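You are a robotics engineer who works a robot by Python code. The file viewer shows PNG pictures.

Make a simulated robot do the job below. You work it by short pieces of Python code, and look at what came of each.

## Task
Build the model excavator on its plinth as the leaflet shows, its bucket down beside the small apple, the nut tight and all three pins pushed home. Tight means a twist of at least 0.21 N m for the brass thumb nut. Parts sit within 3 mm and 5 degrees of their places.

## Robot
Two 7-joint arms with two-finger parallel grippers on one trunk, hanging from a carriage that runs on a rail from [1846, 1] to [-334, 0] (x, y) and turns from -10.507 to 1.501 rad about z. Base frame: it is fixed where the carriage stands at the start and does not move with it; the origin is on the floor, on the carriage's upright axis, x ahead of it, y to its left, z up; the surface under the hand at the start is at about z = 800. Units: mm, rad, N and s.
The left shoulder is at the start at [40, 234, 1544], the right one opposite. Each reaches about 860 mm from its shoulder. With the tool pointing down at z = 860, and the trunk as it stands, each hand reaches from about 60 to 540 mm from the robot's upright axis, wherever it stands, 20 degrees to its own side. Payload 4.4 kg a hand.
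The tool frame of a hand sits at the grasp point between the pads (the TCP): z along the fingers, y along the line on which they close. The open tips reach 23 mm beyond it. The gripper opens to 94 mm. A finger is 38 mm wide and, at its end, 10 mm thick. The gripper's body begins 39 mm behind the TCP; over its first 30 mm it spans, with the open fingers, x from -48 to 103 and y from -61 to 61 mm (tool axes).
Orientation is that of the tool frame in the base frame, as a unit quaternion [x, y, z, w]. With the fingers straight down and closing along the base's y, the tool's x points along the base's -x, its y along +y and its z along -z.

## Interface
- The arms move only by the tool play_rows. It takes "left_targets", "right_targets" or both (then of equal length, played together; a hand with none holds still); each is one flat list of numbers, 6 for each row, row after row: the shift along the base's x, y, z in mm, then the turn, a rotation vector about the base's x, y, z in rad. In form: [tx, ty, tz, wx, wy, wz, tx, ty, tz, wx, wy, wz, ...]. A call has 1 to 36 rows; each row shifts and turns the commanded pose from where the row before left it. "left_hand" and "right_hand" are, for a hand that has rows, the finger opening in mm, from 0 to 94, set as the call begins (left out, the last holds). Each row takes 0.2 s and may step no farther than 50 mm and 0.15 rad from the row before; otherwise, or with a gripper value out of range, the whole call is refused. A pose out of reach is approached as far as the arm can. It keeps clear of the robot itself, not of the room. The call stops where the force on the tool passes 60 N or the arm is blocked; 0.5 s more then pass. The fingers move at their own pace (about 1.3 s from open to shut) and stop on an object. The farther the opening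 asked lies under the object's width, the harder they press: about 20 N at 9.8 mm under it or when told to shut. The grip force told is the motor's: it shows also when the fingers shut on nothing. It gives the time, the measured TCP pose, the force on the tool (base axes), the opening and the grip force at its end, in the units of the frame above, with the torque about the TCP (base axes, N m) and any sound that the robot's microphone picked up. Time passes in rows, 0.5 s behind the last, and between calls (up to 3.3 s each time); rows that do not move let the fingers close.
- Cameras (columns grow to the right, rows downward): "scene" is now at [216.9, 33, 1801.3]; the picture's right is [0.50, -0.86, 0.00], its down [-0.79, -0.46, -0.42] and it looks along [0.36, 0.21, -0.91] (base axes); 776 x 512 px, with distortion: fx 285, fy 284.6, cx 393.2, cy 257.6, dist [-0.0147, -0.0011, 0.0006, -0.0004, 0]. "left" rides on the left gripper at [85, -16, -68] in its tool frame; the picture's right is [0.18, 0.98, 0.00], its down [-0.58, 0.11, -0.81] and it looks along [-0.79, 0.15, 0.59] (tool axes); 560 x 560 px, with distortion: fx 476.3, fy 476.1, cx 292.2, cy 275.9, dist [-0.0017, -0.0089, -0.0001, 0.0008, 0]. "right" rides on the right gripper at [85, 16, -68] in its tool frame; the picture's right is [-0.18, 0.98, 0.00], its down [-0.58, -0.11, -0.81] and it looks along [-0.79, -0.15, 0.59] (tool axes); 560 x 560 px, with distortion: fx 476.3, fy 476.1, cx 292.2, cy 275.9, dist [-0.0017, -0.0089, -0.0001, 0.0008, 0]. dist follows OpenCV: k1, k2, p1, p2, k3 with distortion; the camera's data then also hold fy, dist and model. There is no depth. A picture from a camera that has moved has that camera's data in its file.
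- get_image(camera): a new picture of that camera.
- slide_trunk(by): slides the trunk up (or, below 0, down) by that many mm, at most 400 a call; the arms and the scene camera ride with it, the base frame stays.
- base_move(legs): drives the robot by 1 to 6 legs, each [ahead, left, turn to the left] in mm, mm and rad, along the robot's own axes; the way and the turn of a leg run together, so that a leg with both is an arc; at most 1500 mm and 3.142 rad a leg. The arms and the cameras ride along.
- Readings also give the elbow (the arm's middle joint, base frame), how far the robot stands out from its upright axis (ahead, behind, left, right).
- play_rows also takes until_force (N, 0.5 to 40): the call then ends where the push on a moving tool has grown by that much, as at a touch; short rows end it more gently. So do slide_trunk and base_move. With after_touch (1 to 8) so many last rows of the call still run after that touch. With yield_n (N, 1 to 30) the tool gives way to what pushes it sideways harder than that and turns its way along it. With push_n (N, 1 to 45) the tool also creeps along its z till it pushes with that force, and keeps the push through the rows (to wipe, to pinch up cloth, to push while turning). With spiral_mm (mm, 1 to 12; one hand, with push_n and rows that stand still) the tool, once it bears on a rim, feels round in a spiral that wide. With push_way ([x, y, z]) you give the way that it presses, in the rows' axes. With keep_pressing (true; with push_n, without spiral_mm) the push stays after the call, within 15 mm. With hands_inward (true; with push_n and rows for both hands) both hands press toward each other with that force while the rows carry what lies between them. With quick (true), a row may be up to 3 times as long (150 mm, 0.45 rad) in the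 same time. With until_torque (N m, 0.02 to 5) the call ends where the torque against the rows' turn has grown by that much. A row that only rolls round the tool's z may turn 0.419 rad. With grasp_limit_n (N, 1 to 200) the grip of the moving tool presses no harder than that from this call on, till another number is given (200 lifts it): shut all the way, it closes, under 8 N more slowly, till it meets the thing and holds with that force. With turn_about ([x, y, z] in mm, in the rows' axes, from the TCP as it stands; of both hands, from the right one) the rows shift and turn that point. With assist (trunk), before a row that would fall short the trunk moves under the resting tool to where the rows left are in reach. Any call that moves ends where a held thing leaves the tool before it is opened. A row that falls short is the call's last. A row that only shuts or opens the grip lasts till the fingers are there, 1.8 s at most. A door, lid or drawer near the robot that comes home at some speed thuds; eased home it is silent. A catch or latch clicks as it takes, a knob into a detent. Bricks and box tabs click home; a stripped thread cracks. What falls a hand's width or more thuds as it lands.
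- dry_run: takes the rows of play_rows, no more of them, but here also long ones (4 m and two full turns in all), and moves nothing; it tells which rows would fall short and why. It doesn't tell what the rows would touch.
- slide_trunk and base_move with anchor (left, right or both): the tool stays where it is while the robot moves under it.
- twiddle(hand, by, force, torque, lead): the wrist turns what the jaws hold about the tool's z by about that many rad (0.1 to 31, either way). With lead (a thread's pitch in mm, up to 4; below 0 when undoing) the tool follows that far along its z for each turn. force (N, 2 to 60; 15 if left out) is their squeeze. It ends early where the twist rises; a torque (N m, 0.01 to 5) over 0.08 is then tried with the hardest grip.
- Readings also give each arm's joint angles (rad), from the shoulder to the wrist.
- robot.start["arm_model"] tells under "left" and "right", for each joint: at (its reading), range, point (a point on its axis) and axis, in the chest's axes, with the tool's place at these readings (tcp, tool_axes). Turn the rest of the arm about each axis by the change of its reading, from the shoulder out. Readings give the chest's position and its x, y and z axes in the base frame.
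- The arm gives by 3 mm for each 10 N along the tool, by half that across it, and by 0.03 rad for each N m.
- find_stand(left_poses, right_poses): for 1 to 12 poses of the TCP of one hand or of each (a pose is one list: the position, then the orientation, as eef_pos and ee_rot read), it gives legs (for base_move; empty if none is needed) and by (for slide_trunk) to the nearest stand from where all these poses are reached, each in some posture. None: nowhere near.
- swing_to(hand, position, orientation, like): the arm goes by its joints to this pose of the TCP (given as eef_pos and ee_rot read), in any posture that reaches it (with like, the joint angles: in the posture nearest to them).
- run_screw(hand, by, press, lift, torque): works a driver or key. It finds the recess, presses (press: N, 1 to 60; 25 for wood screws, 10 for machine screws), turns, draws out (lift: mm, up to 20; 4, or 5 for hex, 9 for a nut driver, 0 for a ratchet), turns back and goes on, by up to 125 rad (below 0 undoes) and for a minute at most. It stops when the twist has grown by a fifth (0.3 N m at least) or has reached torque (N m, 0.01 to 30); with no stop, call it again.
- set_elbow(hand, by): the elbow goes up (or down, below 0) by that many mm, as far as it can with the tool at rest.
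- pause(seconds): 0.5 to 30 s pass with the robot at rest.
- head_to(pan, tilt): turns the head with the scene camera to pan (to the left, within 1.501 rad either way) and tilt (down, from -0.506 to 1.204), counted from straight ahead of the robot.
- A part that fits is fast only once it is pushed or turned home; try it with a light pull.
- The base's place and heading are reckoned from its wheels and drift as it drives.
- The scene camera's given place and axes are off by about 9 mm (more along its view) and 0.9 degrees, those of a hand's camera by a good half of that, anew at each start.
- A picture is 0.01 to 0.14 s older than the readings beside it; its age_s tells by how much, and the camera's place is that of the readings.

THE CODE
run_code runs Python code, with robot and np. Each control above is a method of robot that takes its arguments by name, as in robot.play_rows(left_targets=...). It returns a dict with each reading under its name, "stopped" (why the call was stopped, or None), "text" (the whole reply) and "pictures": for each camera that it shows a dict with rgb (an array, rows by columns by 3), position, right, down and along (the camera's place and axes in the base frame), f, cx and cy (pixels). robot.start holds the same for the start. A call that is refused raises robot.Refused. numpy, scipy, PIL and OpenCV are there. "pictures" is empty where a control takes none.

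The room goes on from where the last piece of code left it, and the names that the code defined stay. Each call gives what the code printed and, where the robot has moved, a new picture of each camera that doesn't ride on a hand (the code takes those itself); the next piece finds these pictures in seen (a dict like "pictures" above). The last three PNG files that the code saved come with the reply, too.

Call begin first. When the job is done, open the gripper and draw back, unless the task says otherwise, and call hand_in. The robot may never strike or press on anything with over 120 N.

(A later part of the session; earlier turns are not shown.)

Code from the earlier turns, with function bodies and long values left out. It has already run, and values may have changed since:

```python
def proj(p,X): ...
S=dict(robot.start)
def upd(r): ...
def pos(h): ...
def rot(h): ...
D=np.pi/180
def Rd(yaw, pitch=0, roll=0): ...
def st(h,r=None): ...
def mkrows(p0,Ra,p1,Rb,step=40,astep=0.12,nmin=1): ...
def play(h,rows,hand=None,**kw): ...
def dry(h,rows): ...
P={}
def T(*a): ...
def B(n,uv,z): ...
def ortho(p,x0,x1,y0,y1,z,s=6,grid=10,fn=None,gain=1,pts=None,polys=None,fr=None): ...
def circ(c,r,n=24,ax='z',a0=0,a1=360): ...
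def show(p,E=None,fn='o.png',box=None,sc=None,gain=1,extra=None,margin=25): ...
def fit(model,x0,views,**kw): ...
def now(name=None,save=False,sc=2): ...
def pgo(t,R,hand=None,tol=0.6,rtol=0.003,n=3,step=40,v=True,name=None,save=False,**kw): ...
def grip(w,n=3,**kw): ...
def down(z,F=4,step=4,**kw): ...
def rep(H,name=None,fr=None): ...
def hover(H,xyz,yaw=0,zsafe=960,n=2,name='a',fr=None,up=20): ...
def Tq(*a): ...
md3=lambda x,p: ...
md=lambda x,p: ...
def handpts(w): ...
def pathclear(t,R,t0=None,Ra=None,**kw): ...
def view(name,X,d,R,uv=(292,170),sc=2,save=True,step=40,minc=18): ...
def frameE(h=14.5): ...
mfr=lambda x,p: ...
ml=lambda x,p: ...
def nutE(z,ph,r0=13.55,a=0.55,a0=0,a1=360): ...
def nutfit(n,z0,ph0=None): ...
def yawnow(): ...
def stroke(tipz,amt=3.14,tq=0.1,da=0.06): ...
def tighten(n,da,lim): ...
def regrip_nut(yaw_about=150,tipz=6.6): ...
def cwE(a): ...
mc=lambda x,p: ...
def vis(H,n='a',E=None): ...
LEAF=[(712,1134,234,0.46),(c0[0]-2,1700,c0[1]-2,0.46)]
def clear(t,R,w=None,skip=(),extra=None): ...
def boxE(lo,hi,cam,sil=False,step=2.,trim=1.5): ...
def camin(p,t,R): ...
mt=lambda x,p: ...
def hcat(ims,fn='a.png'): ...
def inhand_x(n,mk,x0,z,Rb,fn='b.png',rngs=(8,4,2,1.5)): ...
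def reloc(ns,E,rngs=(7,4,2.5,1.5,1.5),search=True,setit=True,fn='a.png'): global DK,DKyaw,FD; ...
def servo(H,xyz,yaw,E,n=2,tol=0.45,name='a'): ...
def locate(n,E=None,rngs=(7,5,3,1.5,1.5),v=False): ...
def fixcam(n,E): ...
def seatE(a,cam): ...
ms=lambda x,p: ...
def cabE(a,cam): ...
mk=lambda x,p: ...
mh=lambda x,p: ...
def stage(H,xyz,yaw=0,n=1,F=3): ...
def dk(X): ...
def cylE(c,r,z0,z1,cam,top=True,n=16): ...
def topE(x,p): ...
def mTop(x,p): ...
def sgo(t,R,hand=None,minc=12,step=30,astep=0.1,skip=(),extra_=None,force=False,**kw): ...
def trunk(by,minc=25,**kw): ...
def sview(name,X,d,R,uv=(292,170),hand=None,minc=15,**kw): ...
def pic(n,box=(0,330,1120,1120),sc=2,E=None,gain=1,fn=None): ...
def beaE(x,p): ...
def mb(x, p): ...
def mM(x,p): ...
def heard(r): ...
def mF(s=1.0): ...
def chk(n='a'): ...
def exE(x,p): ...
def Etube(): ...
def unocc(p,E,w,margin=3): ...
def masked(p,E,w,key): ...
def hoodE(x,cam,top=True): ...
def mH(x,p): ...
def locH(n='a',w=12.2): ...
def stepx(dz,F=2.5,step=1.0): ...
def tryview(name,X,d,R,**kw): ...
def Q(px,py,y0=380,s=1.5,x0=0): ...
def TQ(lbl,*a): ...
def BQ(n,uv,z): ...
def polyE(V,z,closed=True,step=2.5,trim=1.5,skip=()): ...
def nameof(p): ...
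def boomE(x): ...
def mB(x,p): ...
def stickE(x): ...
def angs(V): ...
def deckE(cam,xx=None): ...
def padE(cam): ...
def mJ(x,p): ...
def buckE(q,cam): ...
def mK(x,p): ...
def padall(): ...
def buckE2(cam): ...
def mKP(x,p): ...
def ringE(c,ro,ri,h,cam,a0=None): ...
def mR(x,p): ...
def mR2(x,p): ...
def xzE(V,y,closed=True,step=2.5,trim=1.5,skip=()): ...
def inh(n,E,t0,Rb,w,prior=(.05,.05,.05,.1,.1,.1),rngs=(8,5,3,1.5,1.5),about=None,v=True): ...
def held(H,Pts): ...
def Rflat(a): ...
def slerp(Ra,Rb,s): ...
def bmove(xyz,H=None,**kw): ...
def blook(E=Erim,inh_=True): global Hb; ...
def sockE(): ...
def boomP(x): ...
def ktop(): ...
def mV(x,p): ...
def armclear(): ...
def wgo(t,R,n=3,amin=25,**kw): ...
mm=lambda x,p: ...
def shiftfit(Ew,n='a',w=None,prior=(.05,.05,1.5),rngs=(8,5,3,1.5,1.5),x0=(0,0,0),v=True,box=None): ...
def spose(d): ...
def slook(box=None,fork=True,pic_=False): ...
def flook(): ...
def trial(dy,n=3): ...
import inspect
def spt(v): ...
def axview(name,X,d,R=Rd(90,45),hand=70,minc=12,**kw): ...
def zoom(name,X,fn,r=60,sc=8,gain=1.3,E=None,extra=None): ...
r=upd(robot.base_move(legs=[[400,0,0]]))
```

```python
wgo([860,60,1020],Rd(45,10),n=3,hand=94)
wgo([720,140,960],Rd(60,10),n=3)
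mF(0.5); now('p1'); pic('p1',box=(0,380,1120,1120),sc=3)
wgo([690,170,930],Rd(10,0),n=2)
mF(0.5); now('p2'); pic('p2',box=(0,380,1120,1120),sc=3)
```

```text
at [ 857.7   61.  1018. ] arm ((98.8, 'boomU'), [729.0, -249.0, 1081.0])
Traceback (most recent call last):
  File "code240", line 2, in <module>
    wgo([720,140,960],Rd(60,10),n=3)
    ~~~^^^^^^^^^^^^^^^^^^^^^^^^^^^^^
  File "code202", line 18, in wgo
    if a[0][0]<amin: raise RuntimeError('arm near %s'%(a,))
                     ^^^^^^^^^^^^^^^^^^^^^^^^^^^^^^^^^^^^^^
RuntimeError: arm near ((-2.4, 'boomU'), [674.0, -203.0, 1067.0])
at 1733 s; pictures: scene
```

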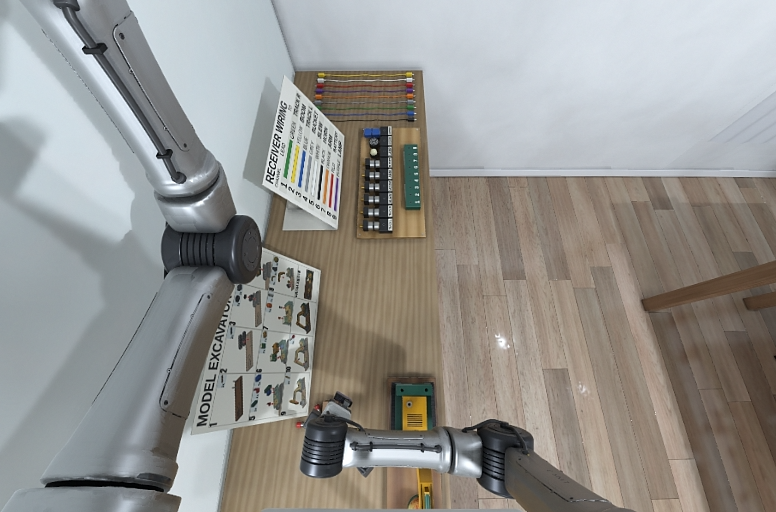

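```python
print(S['right_force'],pos('right'),S['right_joint angles'])
r=upd(robot.set_elbow(hand='right',by=80)); st('right',r); print(armclear())
r=upd(robot.base_move(legs=[[60,0,0]],anchor='right')); st('right',r); print(armclear())
```

```text
[0.7, 0.3, 0.3] [720.3 142.5 959.7] [0.105, 0.005, -1.466, 1.817, 0.038, -1.662, 0.419]
right t 1734.8 pos [720.  142.3 959.8] yaw 60.3 z [ 0.083  0.152 -0.985] F [-0.3, -0.6, 0.1] T [-0.01, -0.04, -0.03] w 93.5 gf 0.1 stop None
    j [0.703, -0.101, -2.018, 1.82, 0.511, -1.468, 1.084] elb [863.6, -167.2, 1147.6] out [637.0, 94.0, 305.0, 297.0] base [595.3, -1.3, -0.005] chest z 1438.6
((98.7, 'boomU'), [864.0, -167.0, 1148.0])
right t 1736.6 pos [720.4 142.4 959.7] yaw 60.3 z [ 0.083  0.152 -0.985] F [0.8, -0.6, 0.6] T [0.0, 0.0, 0.02] w 93.5 gf 0.1 stop None
    j [0.613, -0.15, -2.091, 1.84, 0.435, -1.539, 1.169] elb [890.0, -155.3, 1130.6] out [638.0, 94.0, 305.0, 299.0] base [652.9, 3.9, -0.006] chest z 1439.0
((105.0, 'boomU'), [890.0, -155.0, 1131.0])
at 1737 s; pictures: scene
```

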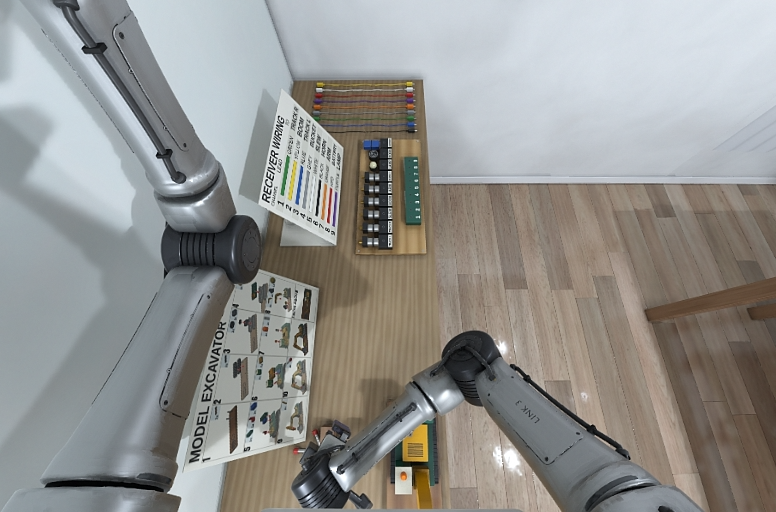

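```python
mF(0.5); now('p1'); pic('p1',box=(0,380,1120,1120),sc=3)
wgo([690,170,930],Rd(10,0),n=4)
mF(0.5); now('p2'); pic('p2',box=(0,380,1120,1120),sc=3); st('right',r)
```

```text
mean F [-0.3, -0.3, -0.5] [-0.02, 0.06, 0.02]
  at [688.8 170.6 930.2] arm ((44.9, 'boomU'), [762.0, -148.0, 1084.0])
mean F [-1.1, -0.4, 0.4] [0.04, -0.03, 0.01]
right t 1743.7 pos [688.8 170.9 930.6] yaw 10.1 z [-0.     0.002 -1.   ] F [-0.2, 1.4, -0.1] T [-0.05, -0.02, 0.02] w 93.5 gf 0.1 stop None
    j [0.216, -0.15, -1.794, 1.602, 0.246, -1.695, 1.644] elb [762.4, -148.3, 1083.8] out [637.0, 94.0, 305.0, 300.0] base [652.5, 3.9, -0.006] chest z 1440.2
at 1744 s; pictures: scene, p1.png, p2.png
```

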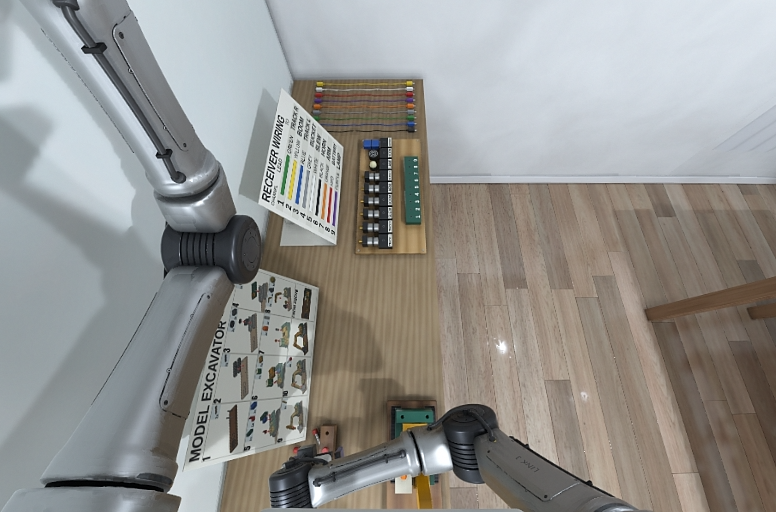

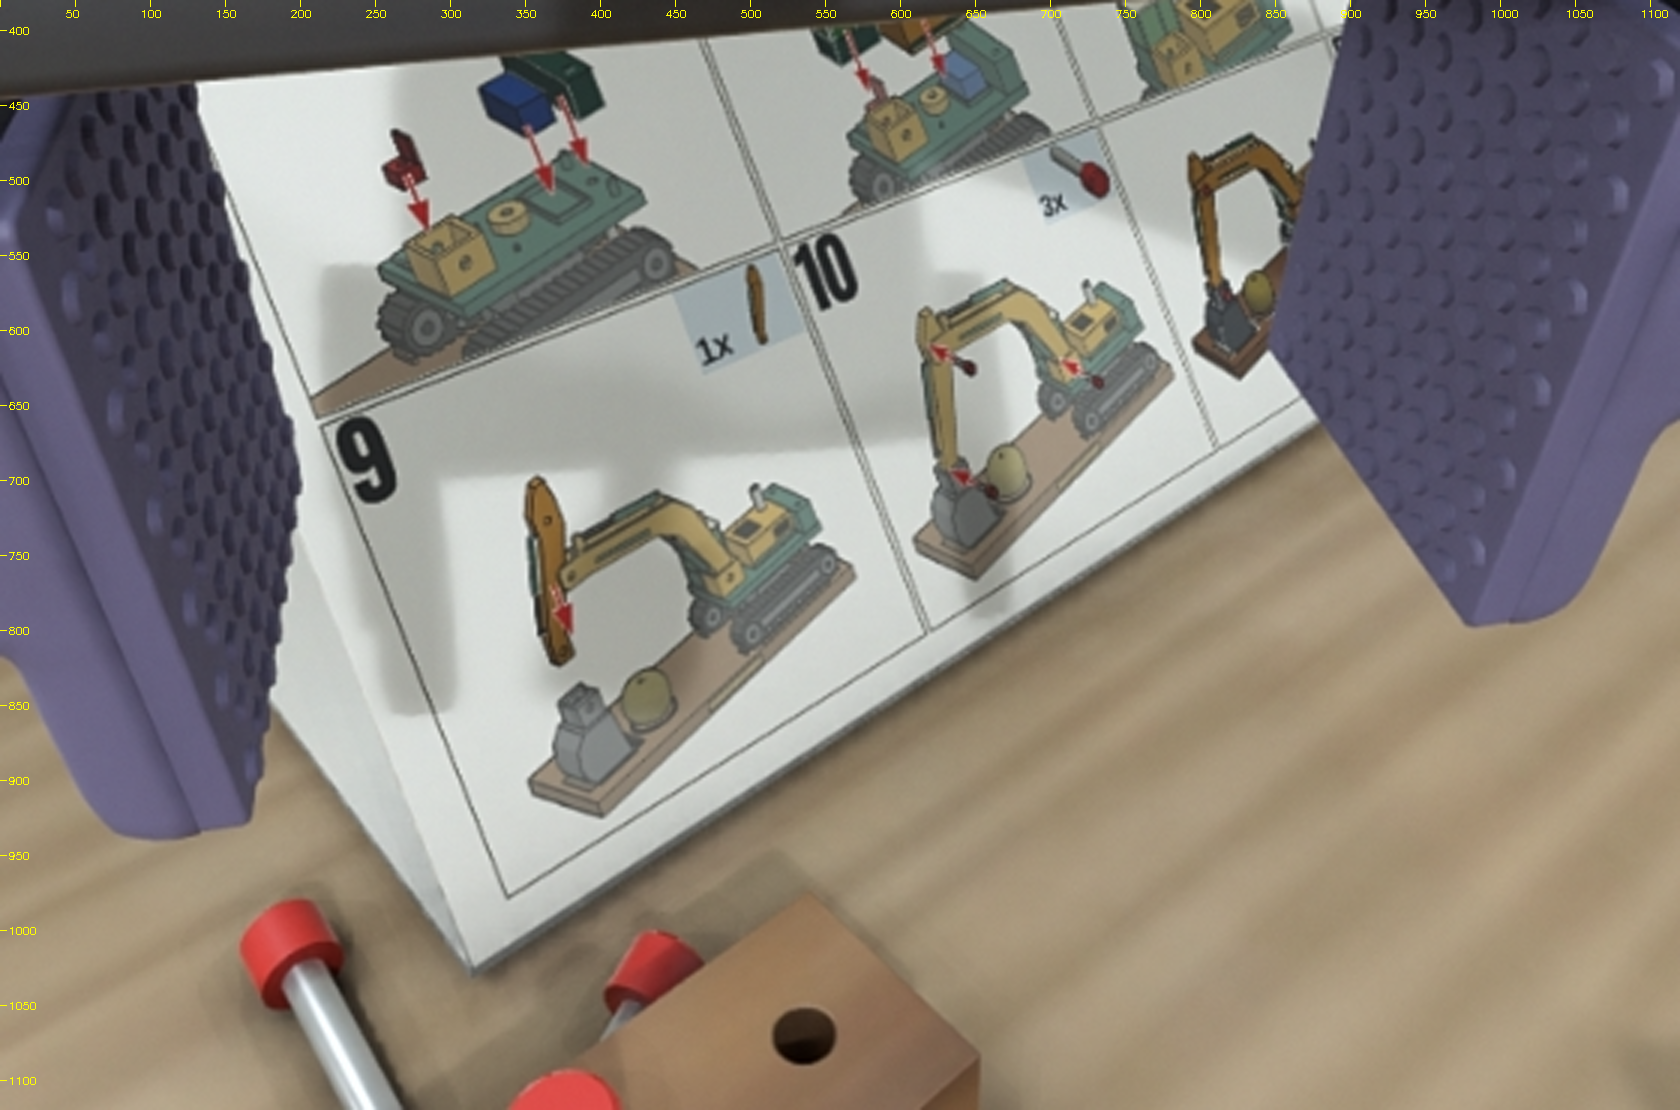

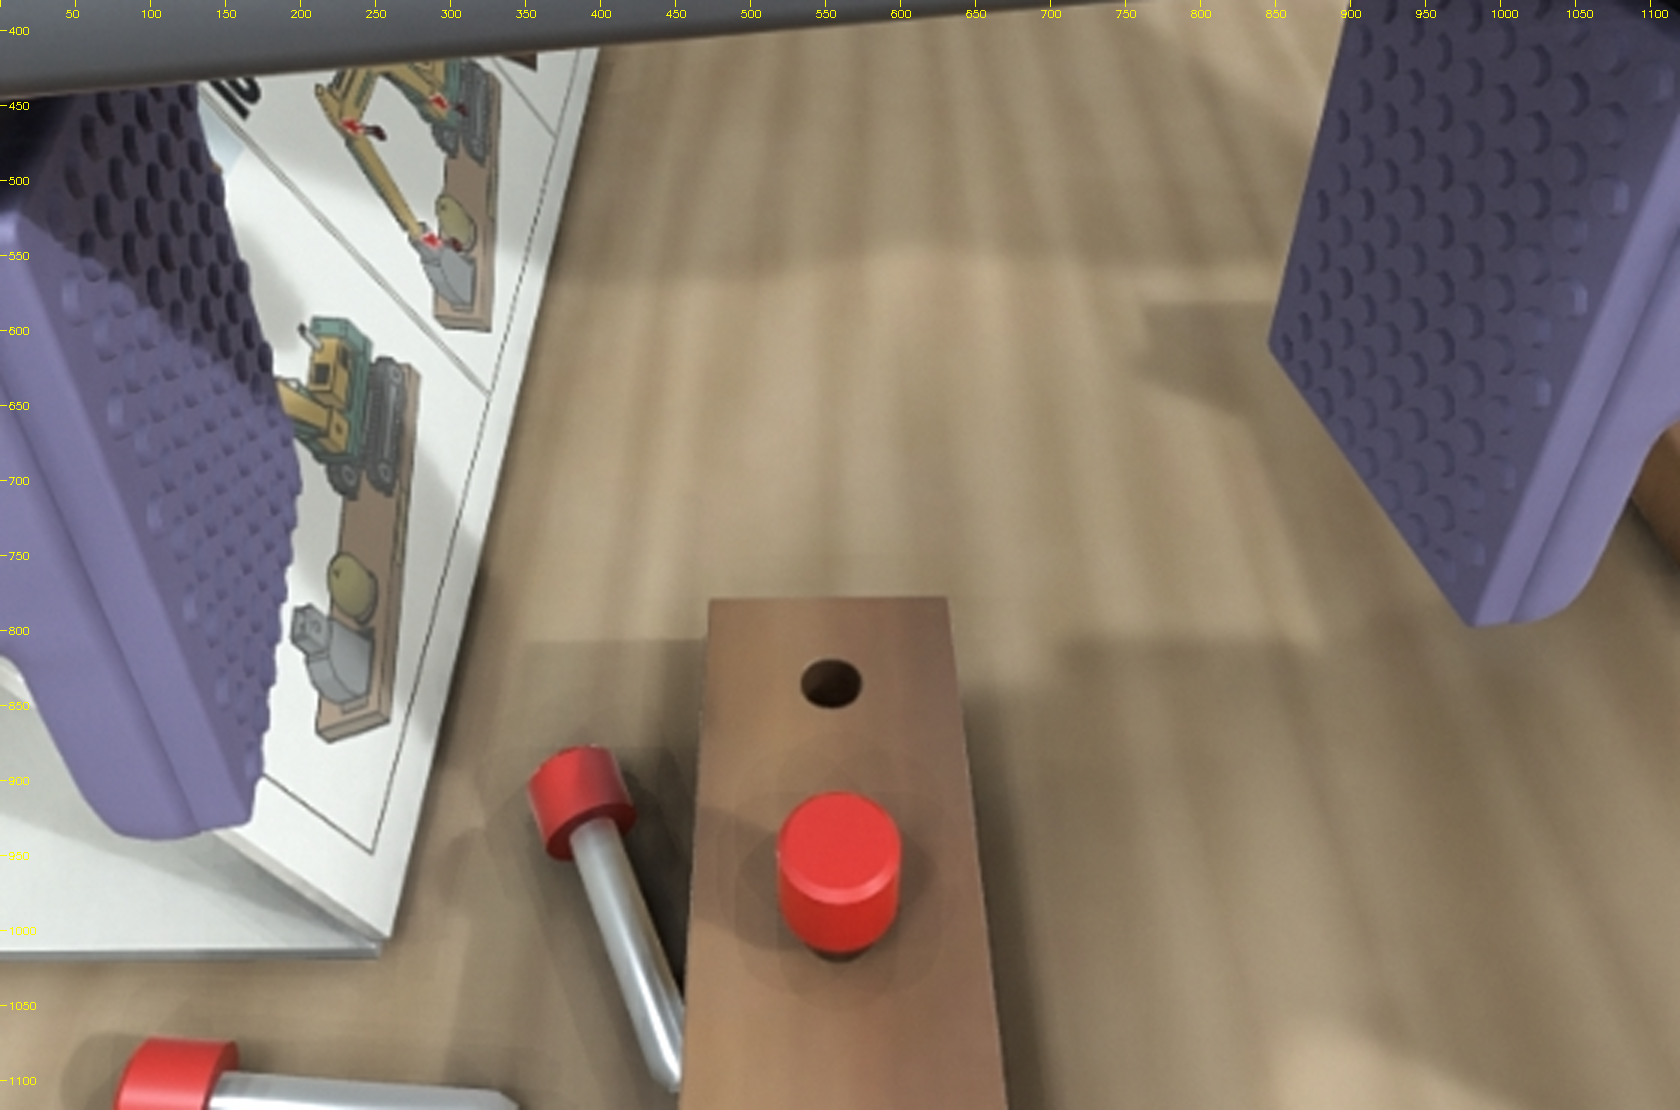

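```python
r=upd(robot.set_elbow(hand='right',by=80)); print(armclear())
wgo([645,195,925],Rd(0,0),n=2)
mF(0.5); now('p3'); pic('p3',box=(0,380,1120,1120),sc=3); st('right',r)
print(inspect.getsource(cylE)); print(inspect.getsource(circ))
```

```text
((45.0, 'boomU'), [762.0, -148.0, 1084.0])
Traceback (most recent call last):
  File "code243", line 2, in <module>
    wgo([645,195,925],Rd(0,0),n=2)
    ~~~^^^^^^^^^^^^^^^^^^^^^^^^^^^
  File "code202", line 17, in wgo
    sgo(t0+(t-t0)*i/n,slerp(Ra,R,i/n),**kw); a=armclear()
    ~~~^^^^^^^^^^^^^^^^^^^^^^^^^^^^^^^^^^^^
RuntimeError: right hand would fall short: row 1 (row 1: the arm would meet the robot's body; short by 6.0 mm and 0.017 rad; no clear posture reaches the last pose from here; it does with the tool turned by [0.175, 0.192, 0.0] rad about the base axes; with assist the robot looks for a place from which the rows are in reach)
at 1744 s; pictures: scene
```

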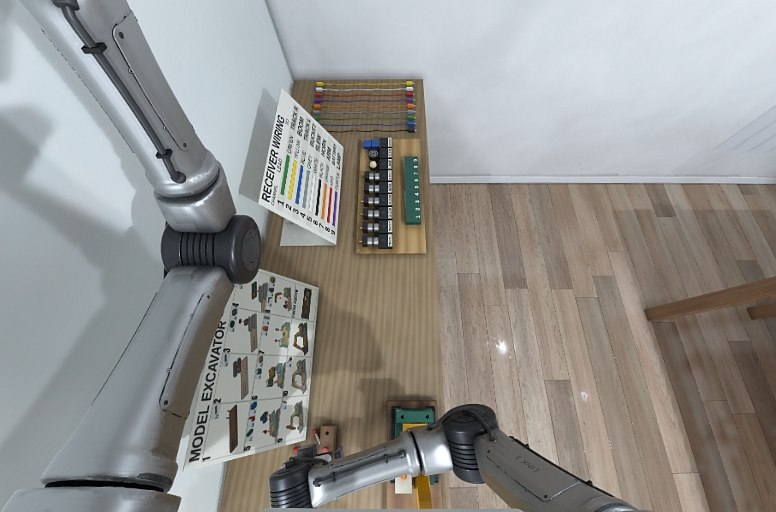

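```python
TQ('hole3','p1',(804,1035),'p2',(831,683))
TQ('corner','p1',(471,972),'p2',(385,945))
B('p2',Q(831,683),833.7); B('p2',Q(840,847),851.2); B('p1',Q(804,1035),833.7)
ortho('p2',670,720,150,195,850.5,s=20,grid=5,fn='o.png')
```

```text
(n, uv, z)
hole3 [730.935 170.014 835.868] [0.4, 0.4]
corner [709.815 233.217 805.666] [0.1, 0.1]
[732.451 169.902 833.7  ]
[695.926 169.815 851.2  ]
[732.011 171.371 833.7  ]
at 1744 s; pictures: o.png
```

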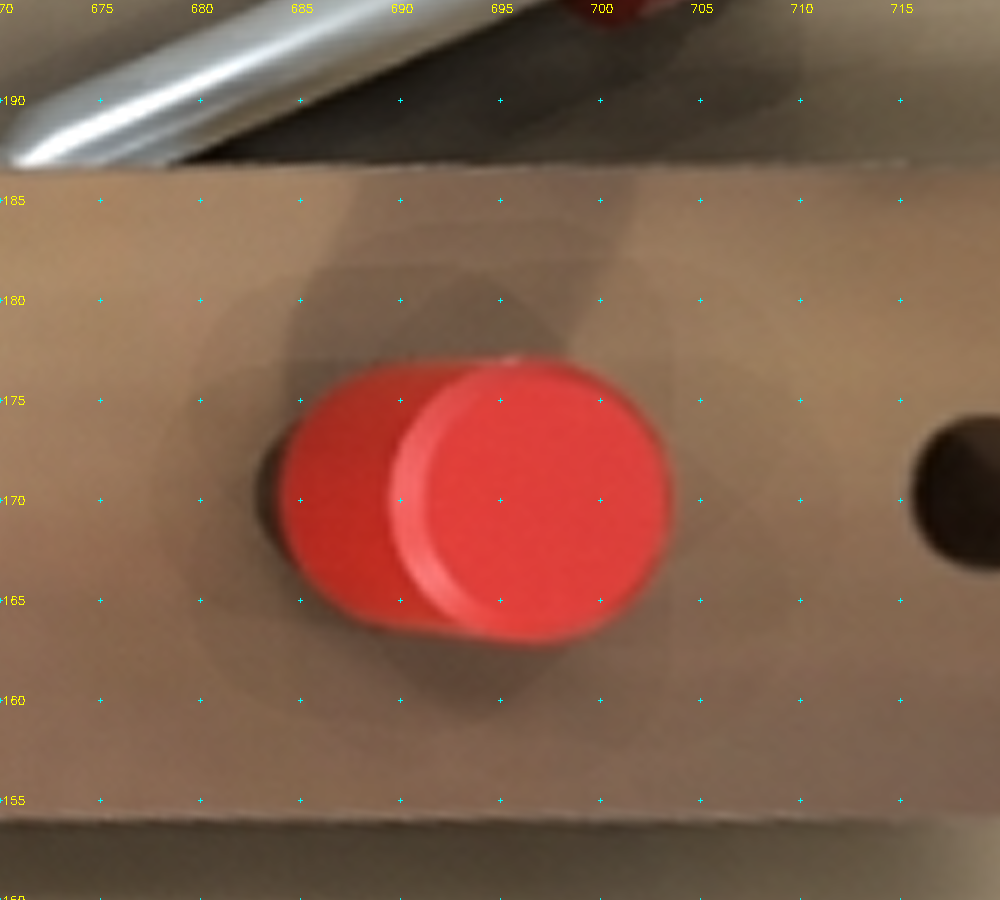

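```python
Rg=Rd(90,8); ht=np.array([696.3,170.0,851.2]); g=ht-Rg@np.array([-10,0,13.1]); print(g)
wgo(g+[0,0,60],Rg,n=4,hand=34)
r=upd(robot.set_elbow(hand='right',by=50)); print(armclear())
wgo(g+[0,0,28],Rg,n=2,minc=5,until_force=4)
mF(0.5); p=now('p4'); print(p['tR'].T@(ht-p['tp']))
def pinE(t,z,cam,shaft=True,L=54,rh=7.1,rs=3.5,lh=12):
    t=np.array(t,float); z=np.array(z,float)/np.linalg.norm(z); d=np.array(cam)-t; e1=d-z*(d@z); dist=np.linalg.norm(e1); e1/=dist; e2=np.cross(z,e1); out=[]
    for r_,a,b in ((rh,1.2,lh-.5),)+(((rs,lh+1,L-4),) if shaft else ()):
        c=r_/dist; s_=np.sqrt(1-c*c)
        for s in(-1,1):
            o=r_*(c*e1+s*s_*e2); n=max(3,int((b-a)/2.5))
            out.append(np.c_[t+o+np.outer(np.linspace(a,b,n),z),np.tile(z,(n,1))])
    return np.vstack(out)
show('p4',np.vstack([pinE(ht,[0,0,-1],p['position'],False),circ(ht-[0,0,.7],7.1)]),'a.png',box=(200,500,900,1120),sc=4)
```

```text
[696.3   158.274 862.781]
  at [696.2 157.8 922.8] arm ((91.9, 'boomU'), [865.0, -145.0, 1120.0])
((116.4, 'boomU'), [910.0, -98.0, 1168.0])
  at [696.1 159.7 890.1] arm ((100.7, 'boomU'), [878.0, -115.0, 1141.0])
mean F [-1.0, -0.4, -0.1] [0.0, 0.0, -0.03]
[-4.816  0.46  40.595]
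at 1753 s; pictures: scene, a.png
```

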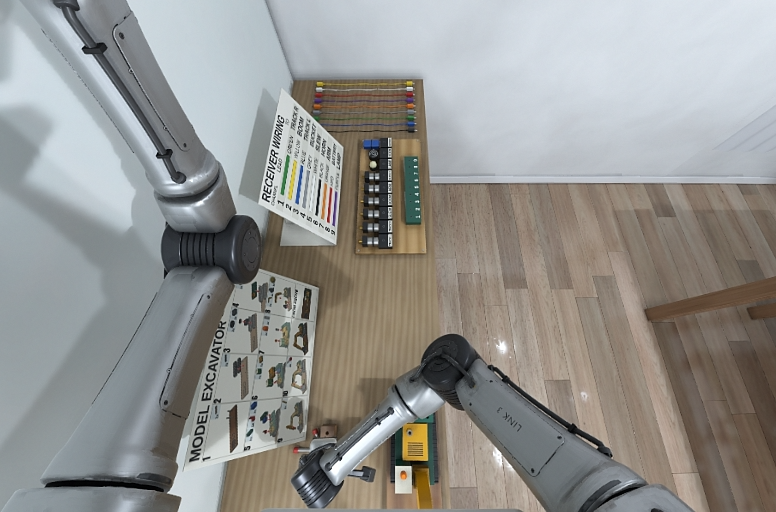

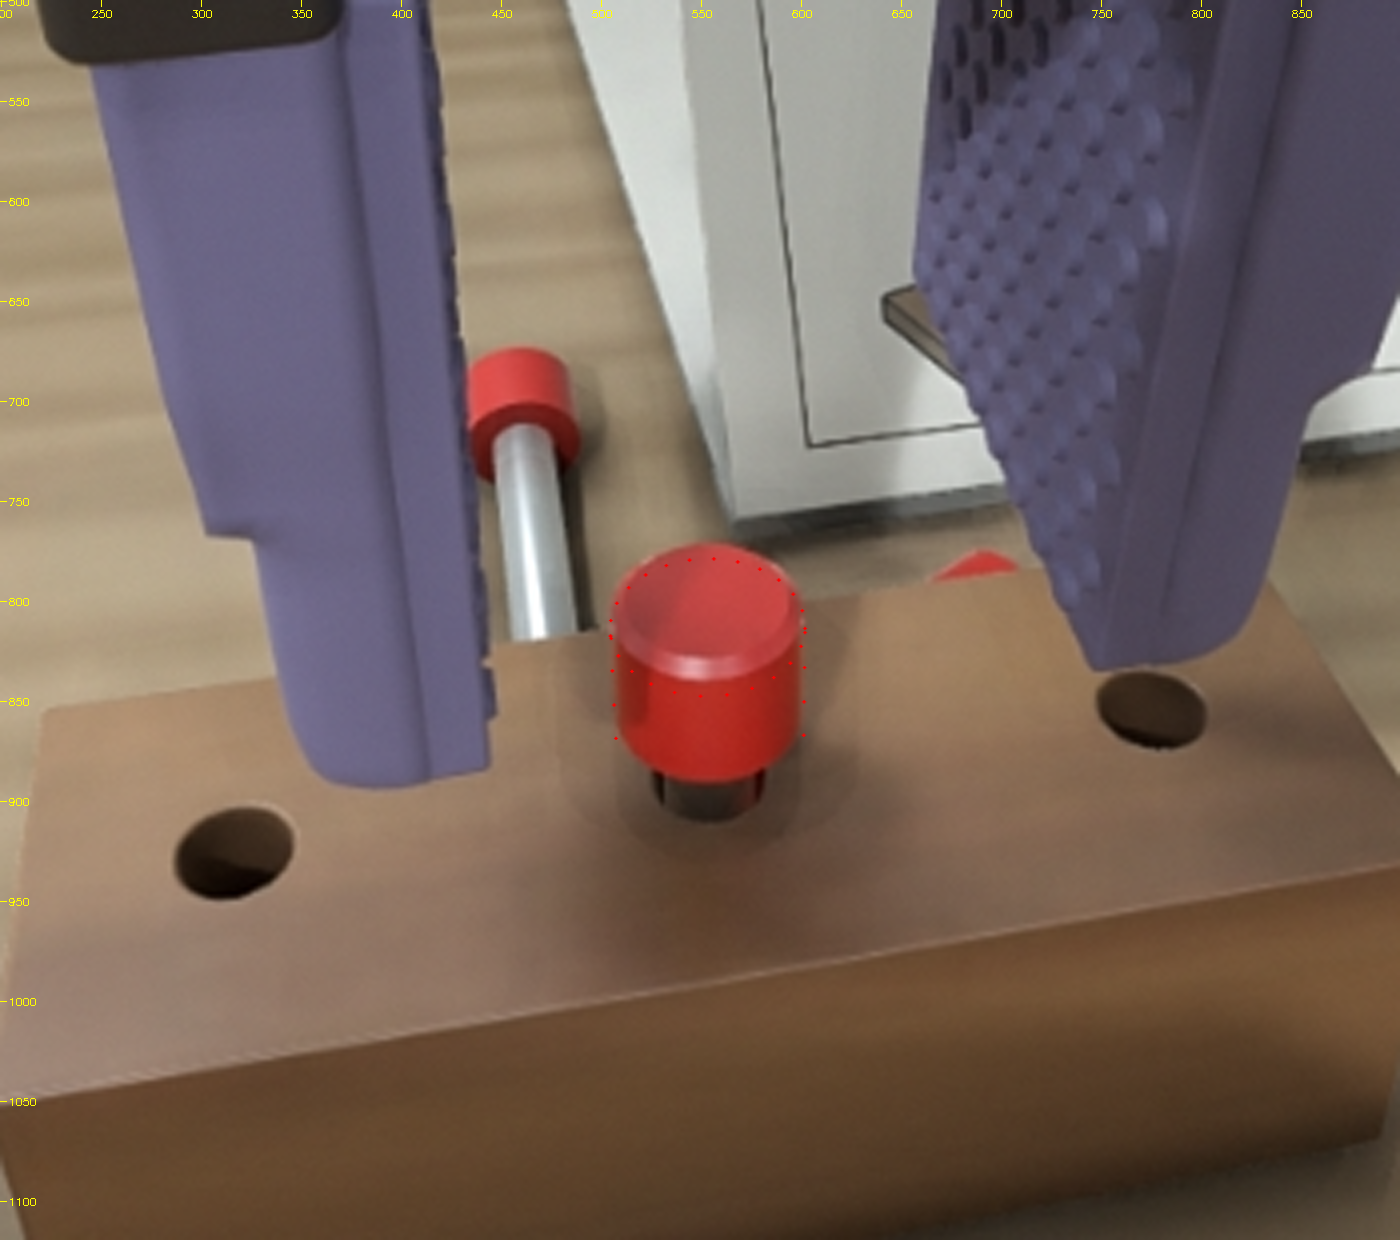

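```python
X=T('p4',(554.5,806.3),'p2',Q(840,848.5)); ht=X+[0,0,0.9]
g=ht-Rg@np.array([-10,0,13.1]); print(g)
down(g[2]+3,step=3,F=3)
p=pgo(g,Rg,n=1,tol=0.7,rtol=0.01,until_force=3,step=2)
print(armclear())
grip(0); p=now('p5'); print(p['tR'].T@(ht-p['tp']))
show('p5',np.vstack([pinE(ht,[0,0,-1],p['position'],False),circ(ht-[0,0,.9],7.1)]),'a.png',box=(200,500,900,1120),sc=4)
```

```text
[696.178 169.947 851.235] [1.4, 1.3]
[696.178 158.221 863.716]
  err [-0.14  0.43 -0.86] [-1.7 -2.8  2.7] mrad
  err [-0.17 -0.38  0.1 ] [-2.7 -4.6  5.3] mrad
((67.0, 'boomL'), [836.0, -149.0, 1103.0])
right t 1759.8 pos [696.4 158.8 864. ] yaw 89.8 z [-0.001  0.143 -0.99 ] F [0.2, 0.0, -0.1] T [-0.01, -0.02, -0.03] w 13.3 gf 20.0 stop None
    j [0.461, -0.164, -2.11, 1.499, 0.412, -1.278, 0.529] elb [835.6, -148.9, 1103.3] out [637.0, 94.0, 305.0, 300.0] base [652.5, 3.9, -0.006] chest z 1438.6
   >> right joints allow a turn about the tool's z of: [3.491, -0.524]
[-9.595  0.174 12.98 ]
at 1760 s; pictures: scene, a.png
```

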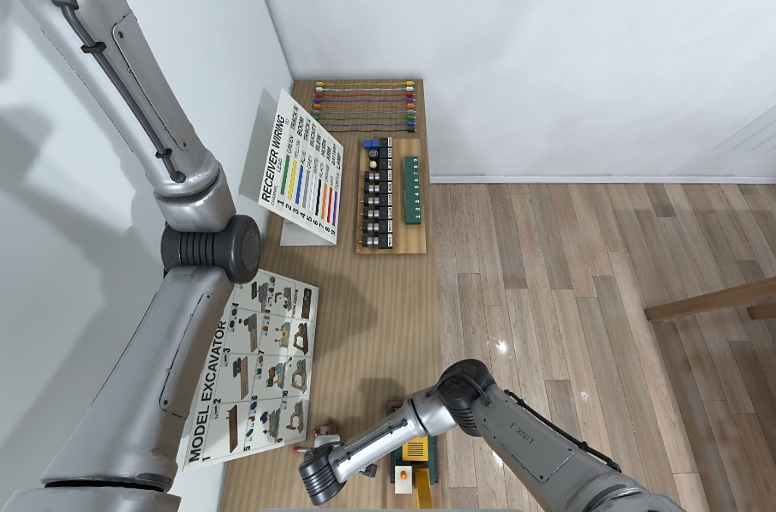

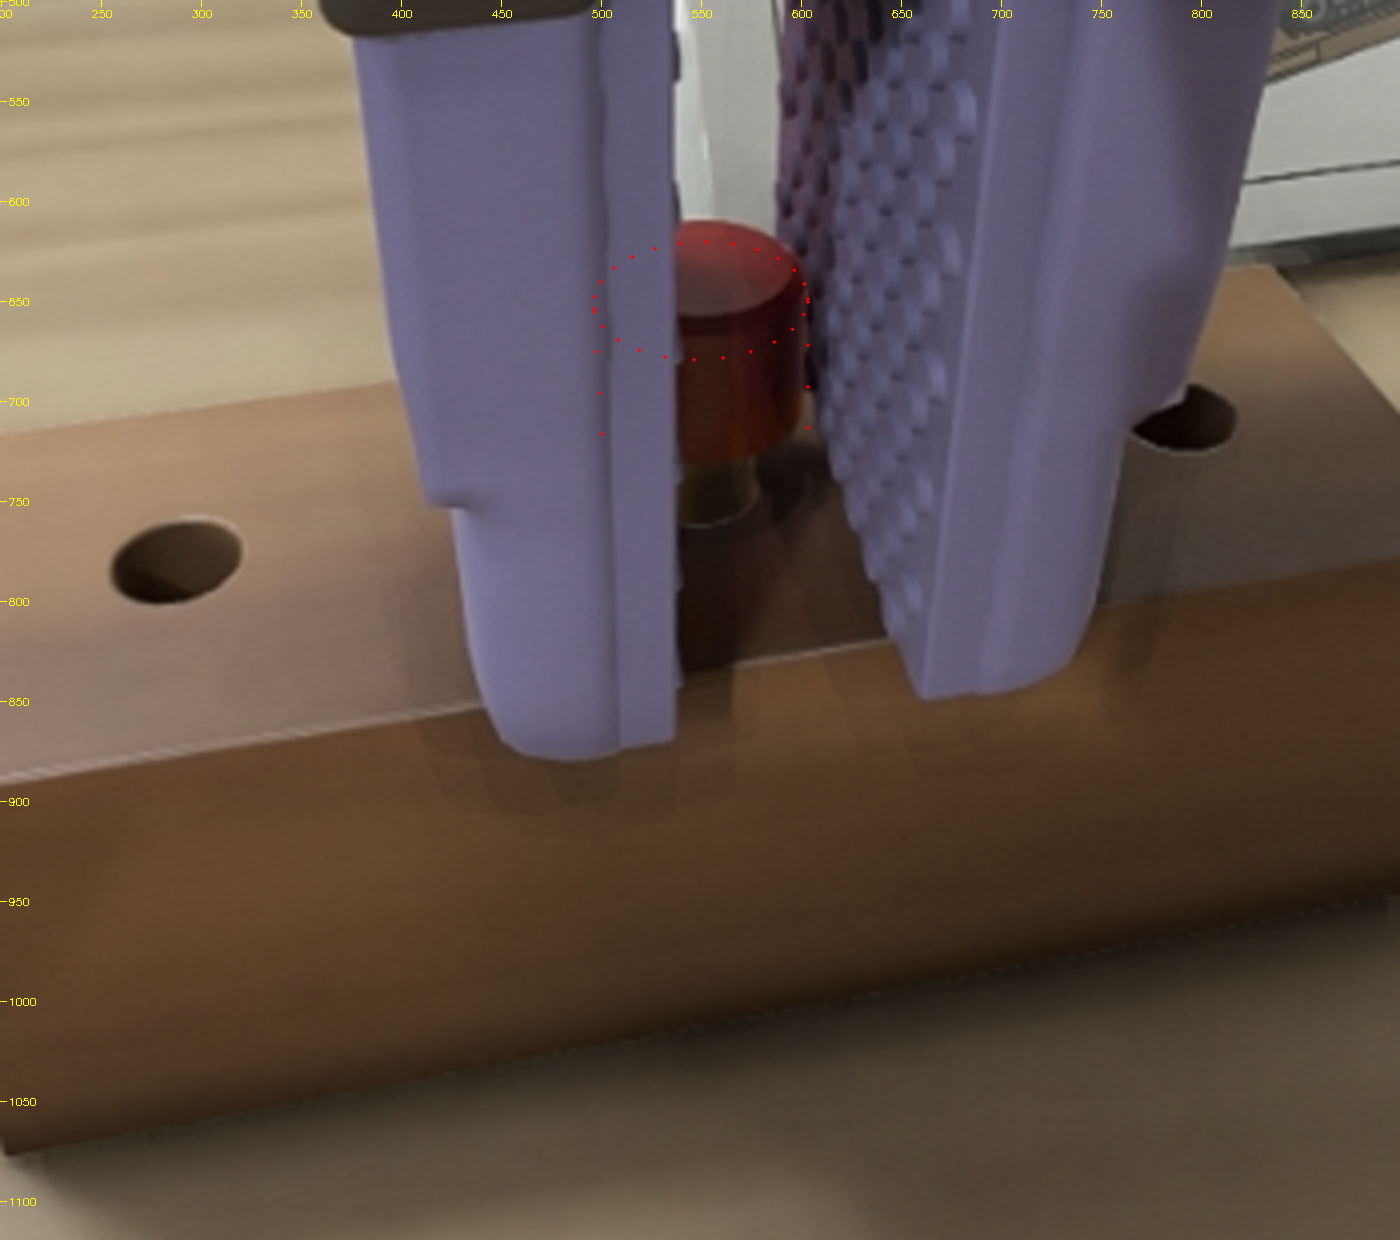

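```python
r=play('right',[[0,0,3,0,0,0]]*16,until_force=4); heard(r)
if not r['stopped']:
    r=play('right',[[3,-6,6,0,0,0]]*5); heard(r); print(armclear())
mF(0.5); p=now('q1'); show('q1',None,'a.png',box=(300,500,900,1120),sc=4)
```

```text
ran [] F [0.2, -0.7, 0.2] T [0.04, 0.03, 0.01] pos [695.8 158.9 912.6] w 12.7
   ran [] F [0.4, -0.1, -0.4] T [-0.01, 0.01, -0.02] pos [711.3 127.9 941.2] w 12.7
((91.5, 'boomU'), [878.0, -177.0, 1121.0])
mean F [-0.2, -0.3, -0.1] [0.01, 0.0, -0.02]
at 1766 s; pictures: scene, a.png
```

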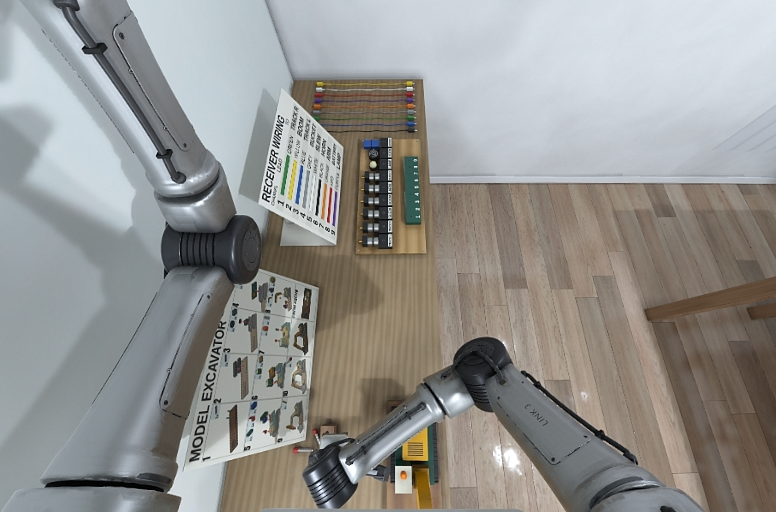

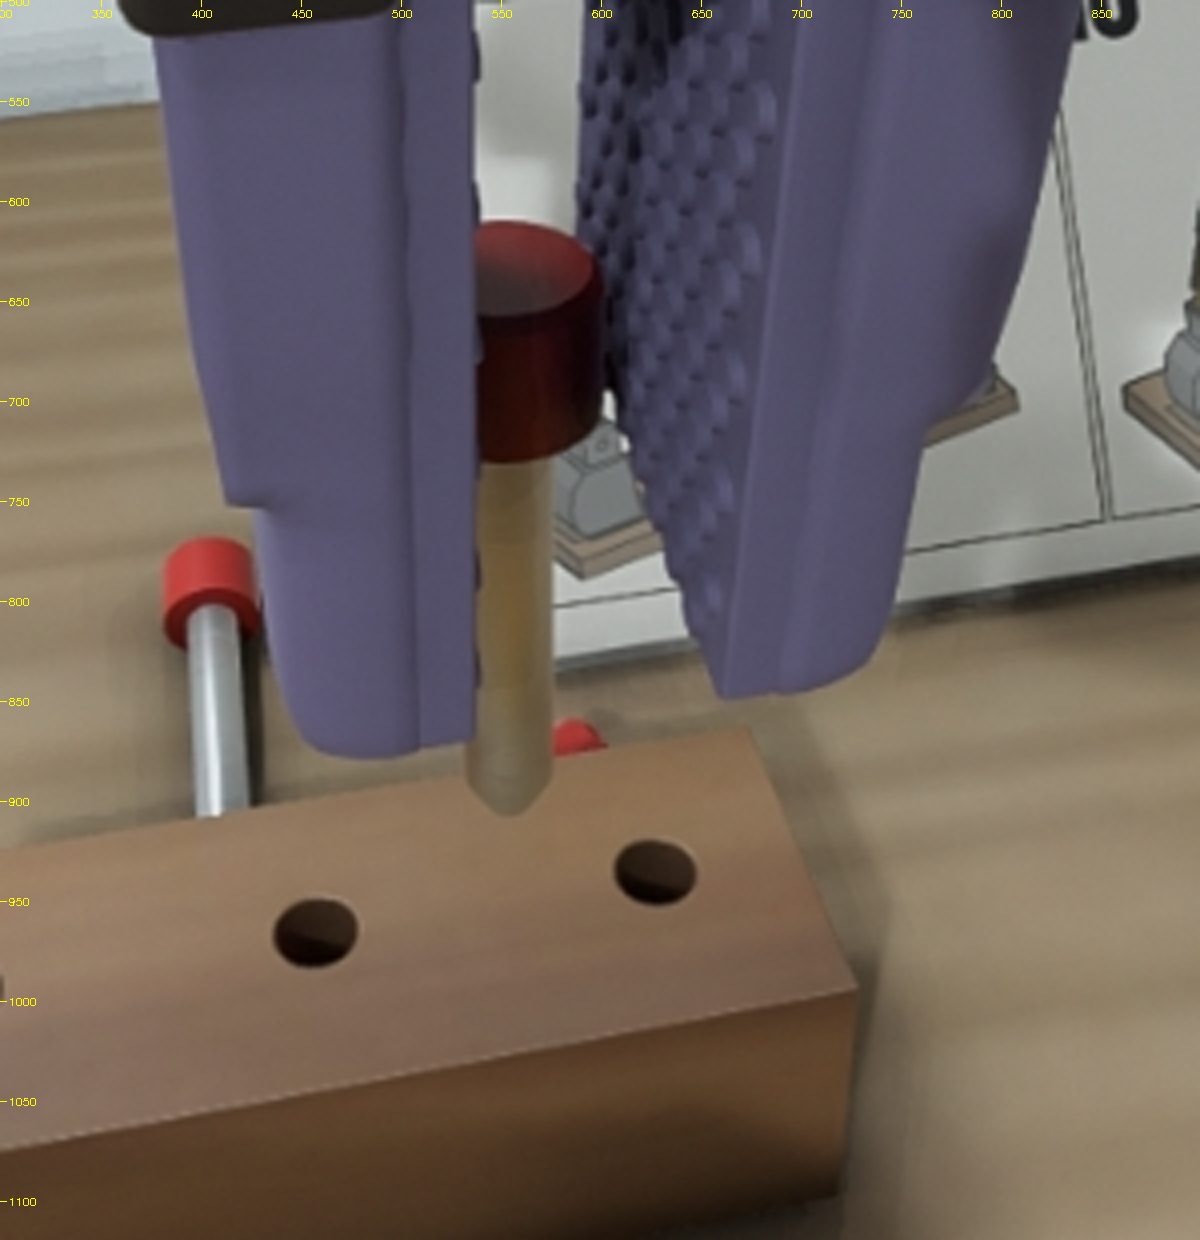

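```python
def pinM(t,z,cam,rh,lh,rs,L,lt,rt,ch=1.0):
    t=np.array(t,float); z=np.array(z,float)/np.linalg.norm(z); d=np.array(cam)-t; e1=d-z*(d@z); dist=np.linalg.norm(e1); e1/=dist; e2=np.cross(z,e1); out=[]
    for r0,r1,a,b,n in ((rh,rh,ch+.8,lh-.8,4),(rs,rs,lh+3,L-lt-1,12),(rs-(rs-rt)*.25,rs-(rs-rt)*.8,L-lt*.75,L-lt*.2,3)):
        h=d@z-(a+b)/2; k=(r1-r0)/(b-a); c=((r0+r1)/2+k*h)/dist; c=np.clip(c,-.99,.99); s_=np.sqrt(1-c*c)
        for s in(-1,1):
            o=c*e1+s*s_*e2; A_=t+a*z+r0*o; B_=t+b*z+r1*o; dd=(B_-A_)/np.linalg.norm(B_-A_)
            out.append(np.c_[A_+np.outer(np.linspace(0,1,n),B_-A_),np.tile(dd,(n,1))])
    def arc(r_,a,a0,a1,n):
        an=np.radians(np.linspace(a0,a1,n)); return np.c_[t+a*z+r_*(np.outer(np.cos(an),e1)+np.outer(np.sin(an),e2)),np.outer(-np.sin(an),e1)+np.outer(np.cos(an),e2)]
    out.append(arc(rh,lh,-60,60,7))
    out.append(arc(rh-ch,0,120,240,7) if d@z<0 else arc(rh,ch,-60,60,7))
    out.append(arc(rt,L,-50,50,4) if d@z<L else arc(rt,L,130,230,4))
    return np.vstack(out)
def dirv(az,el): return np.array([np.cos(az*D)*np.cos(el*D),np.sin(az*D)*np.cos(el*D),np.sin(el*D)])
mA=lambda x,p: pinM(x[:3],dirv(x[3],x[4]),p['position'],*x[5:11])
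x0=np.array([686,263,808.5,-94,-5,7,12,3.6,52,4,1.5])
for n in('o4','o2'): show(n,mA(x0,P[n]),n+'.png',margin=15)
```

```text
at 1766 s; pictures: o4.png, o2.png
```

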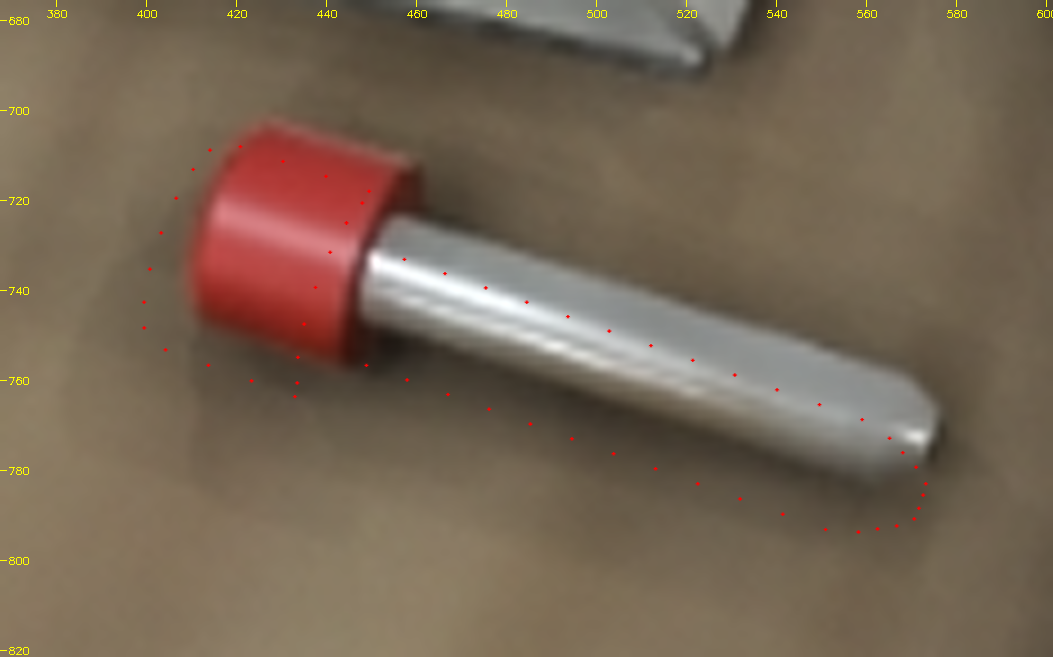

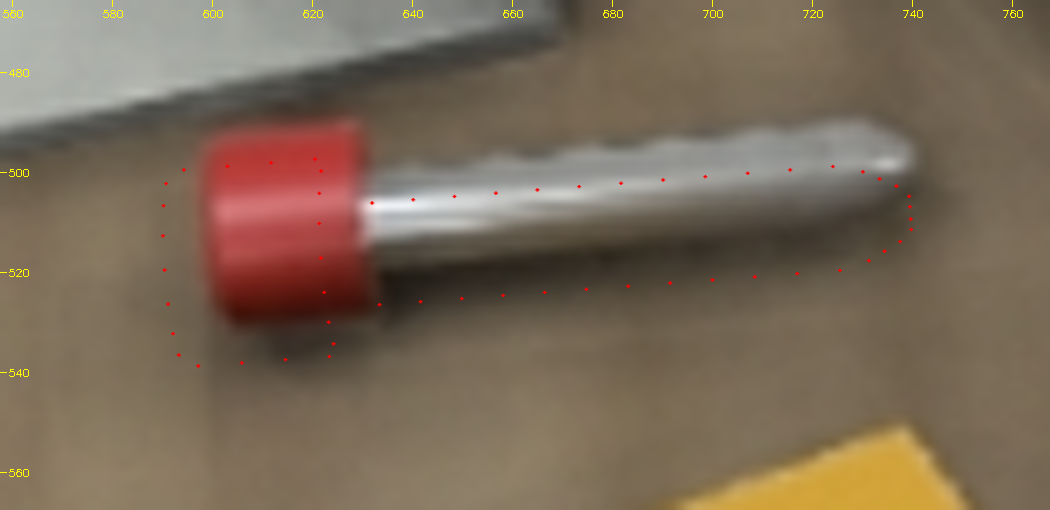

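```python
h1=T('o4',(452,736),'o2',(630,509),'p4',(462,722),'p1',(204,1025))
tp1=T('o4',(574,772),'o2',(740,497))
z=(tp1-h1)/np.linalg.norm(tp1-h1); print(z,np.linalg.norm(tp1-h1))
x0=np.r_[h1-12*z,np.degrees(np.arctan2(z[1],z[0])),-5,7,12,3.5,50,3.5,1.5]
xA=fit(mA,x0,['o4','o2'],rngs=(3,2,1.5,1.5),prior=[.1]*5+[.3]*6); print(xA.round(2))
for n in('o4','o2','p4'): show(n,mA(xA,P[n]),n+'.png',margin=15)
```

```text
[688.46  249.427 807.775] [1.7, 0.8, 1.2, 2.2]
[685.631 210.948 806.345] [0.9, 0.7]
[-0.073 -0.997 -0.037] 38.60925501263652
fit [687.675 260.142 809.447 -91.72   -5.023   6.604  12.015   3.358  49.324   2.157  -0.183] n 112 inl 0.75 med 0.23 
[687.68 260.14 809.45 -91.72  -5.02   6.6   12.02   3.36  49.32   2.16  -0.18]
at 1766 s; pictures: o4.png, o2.png, p4.png
```

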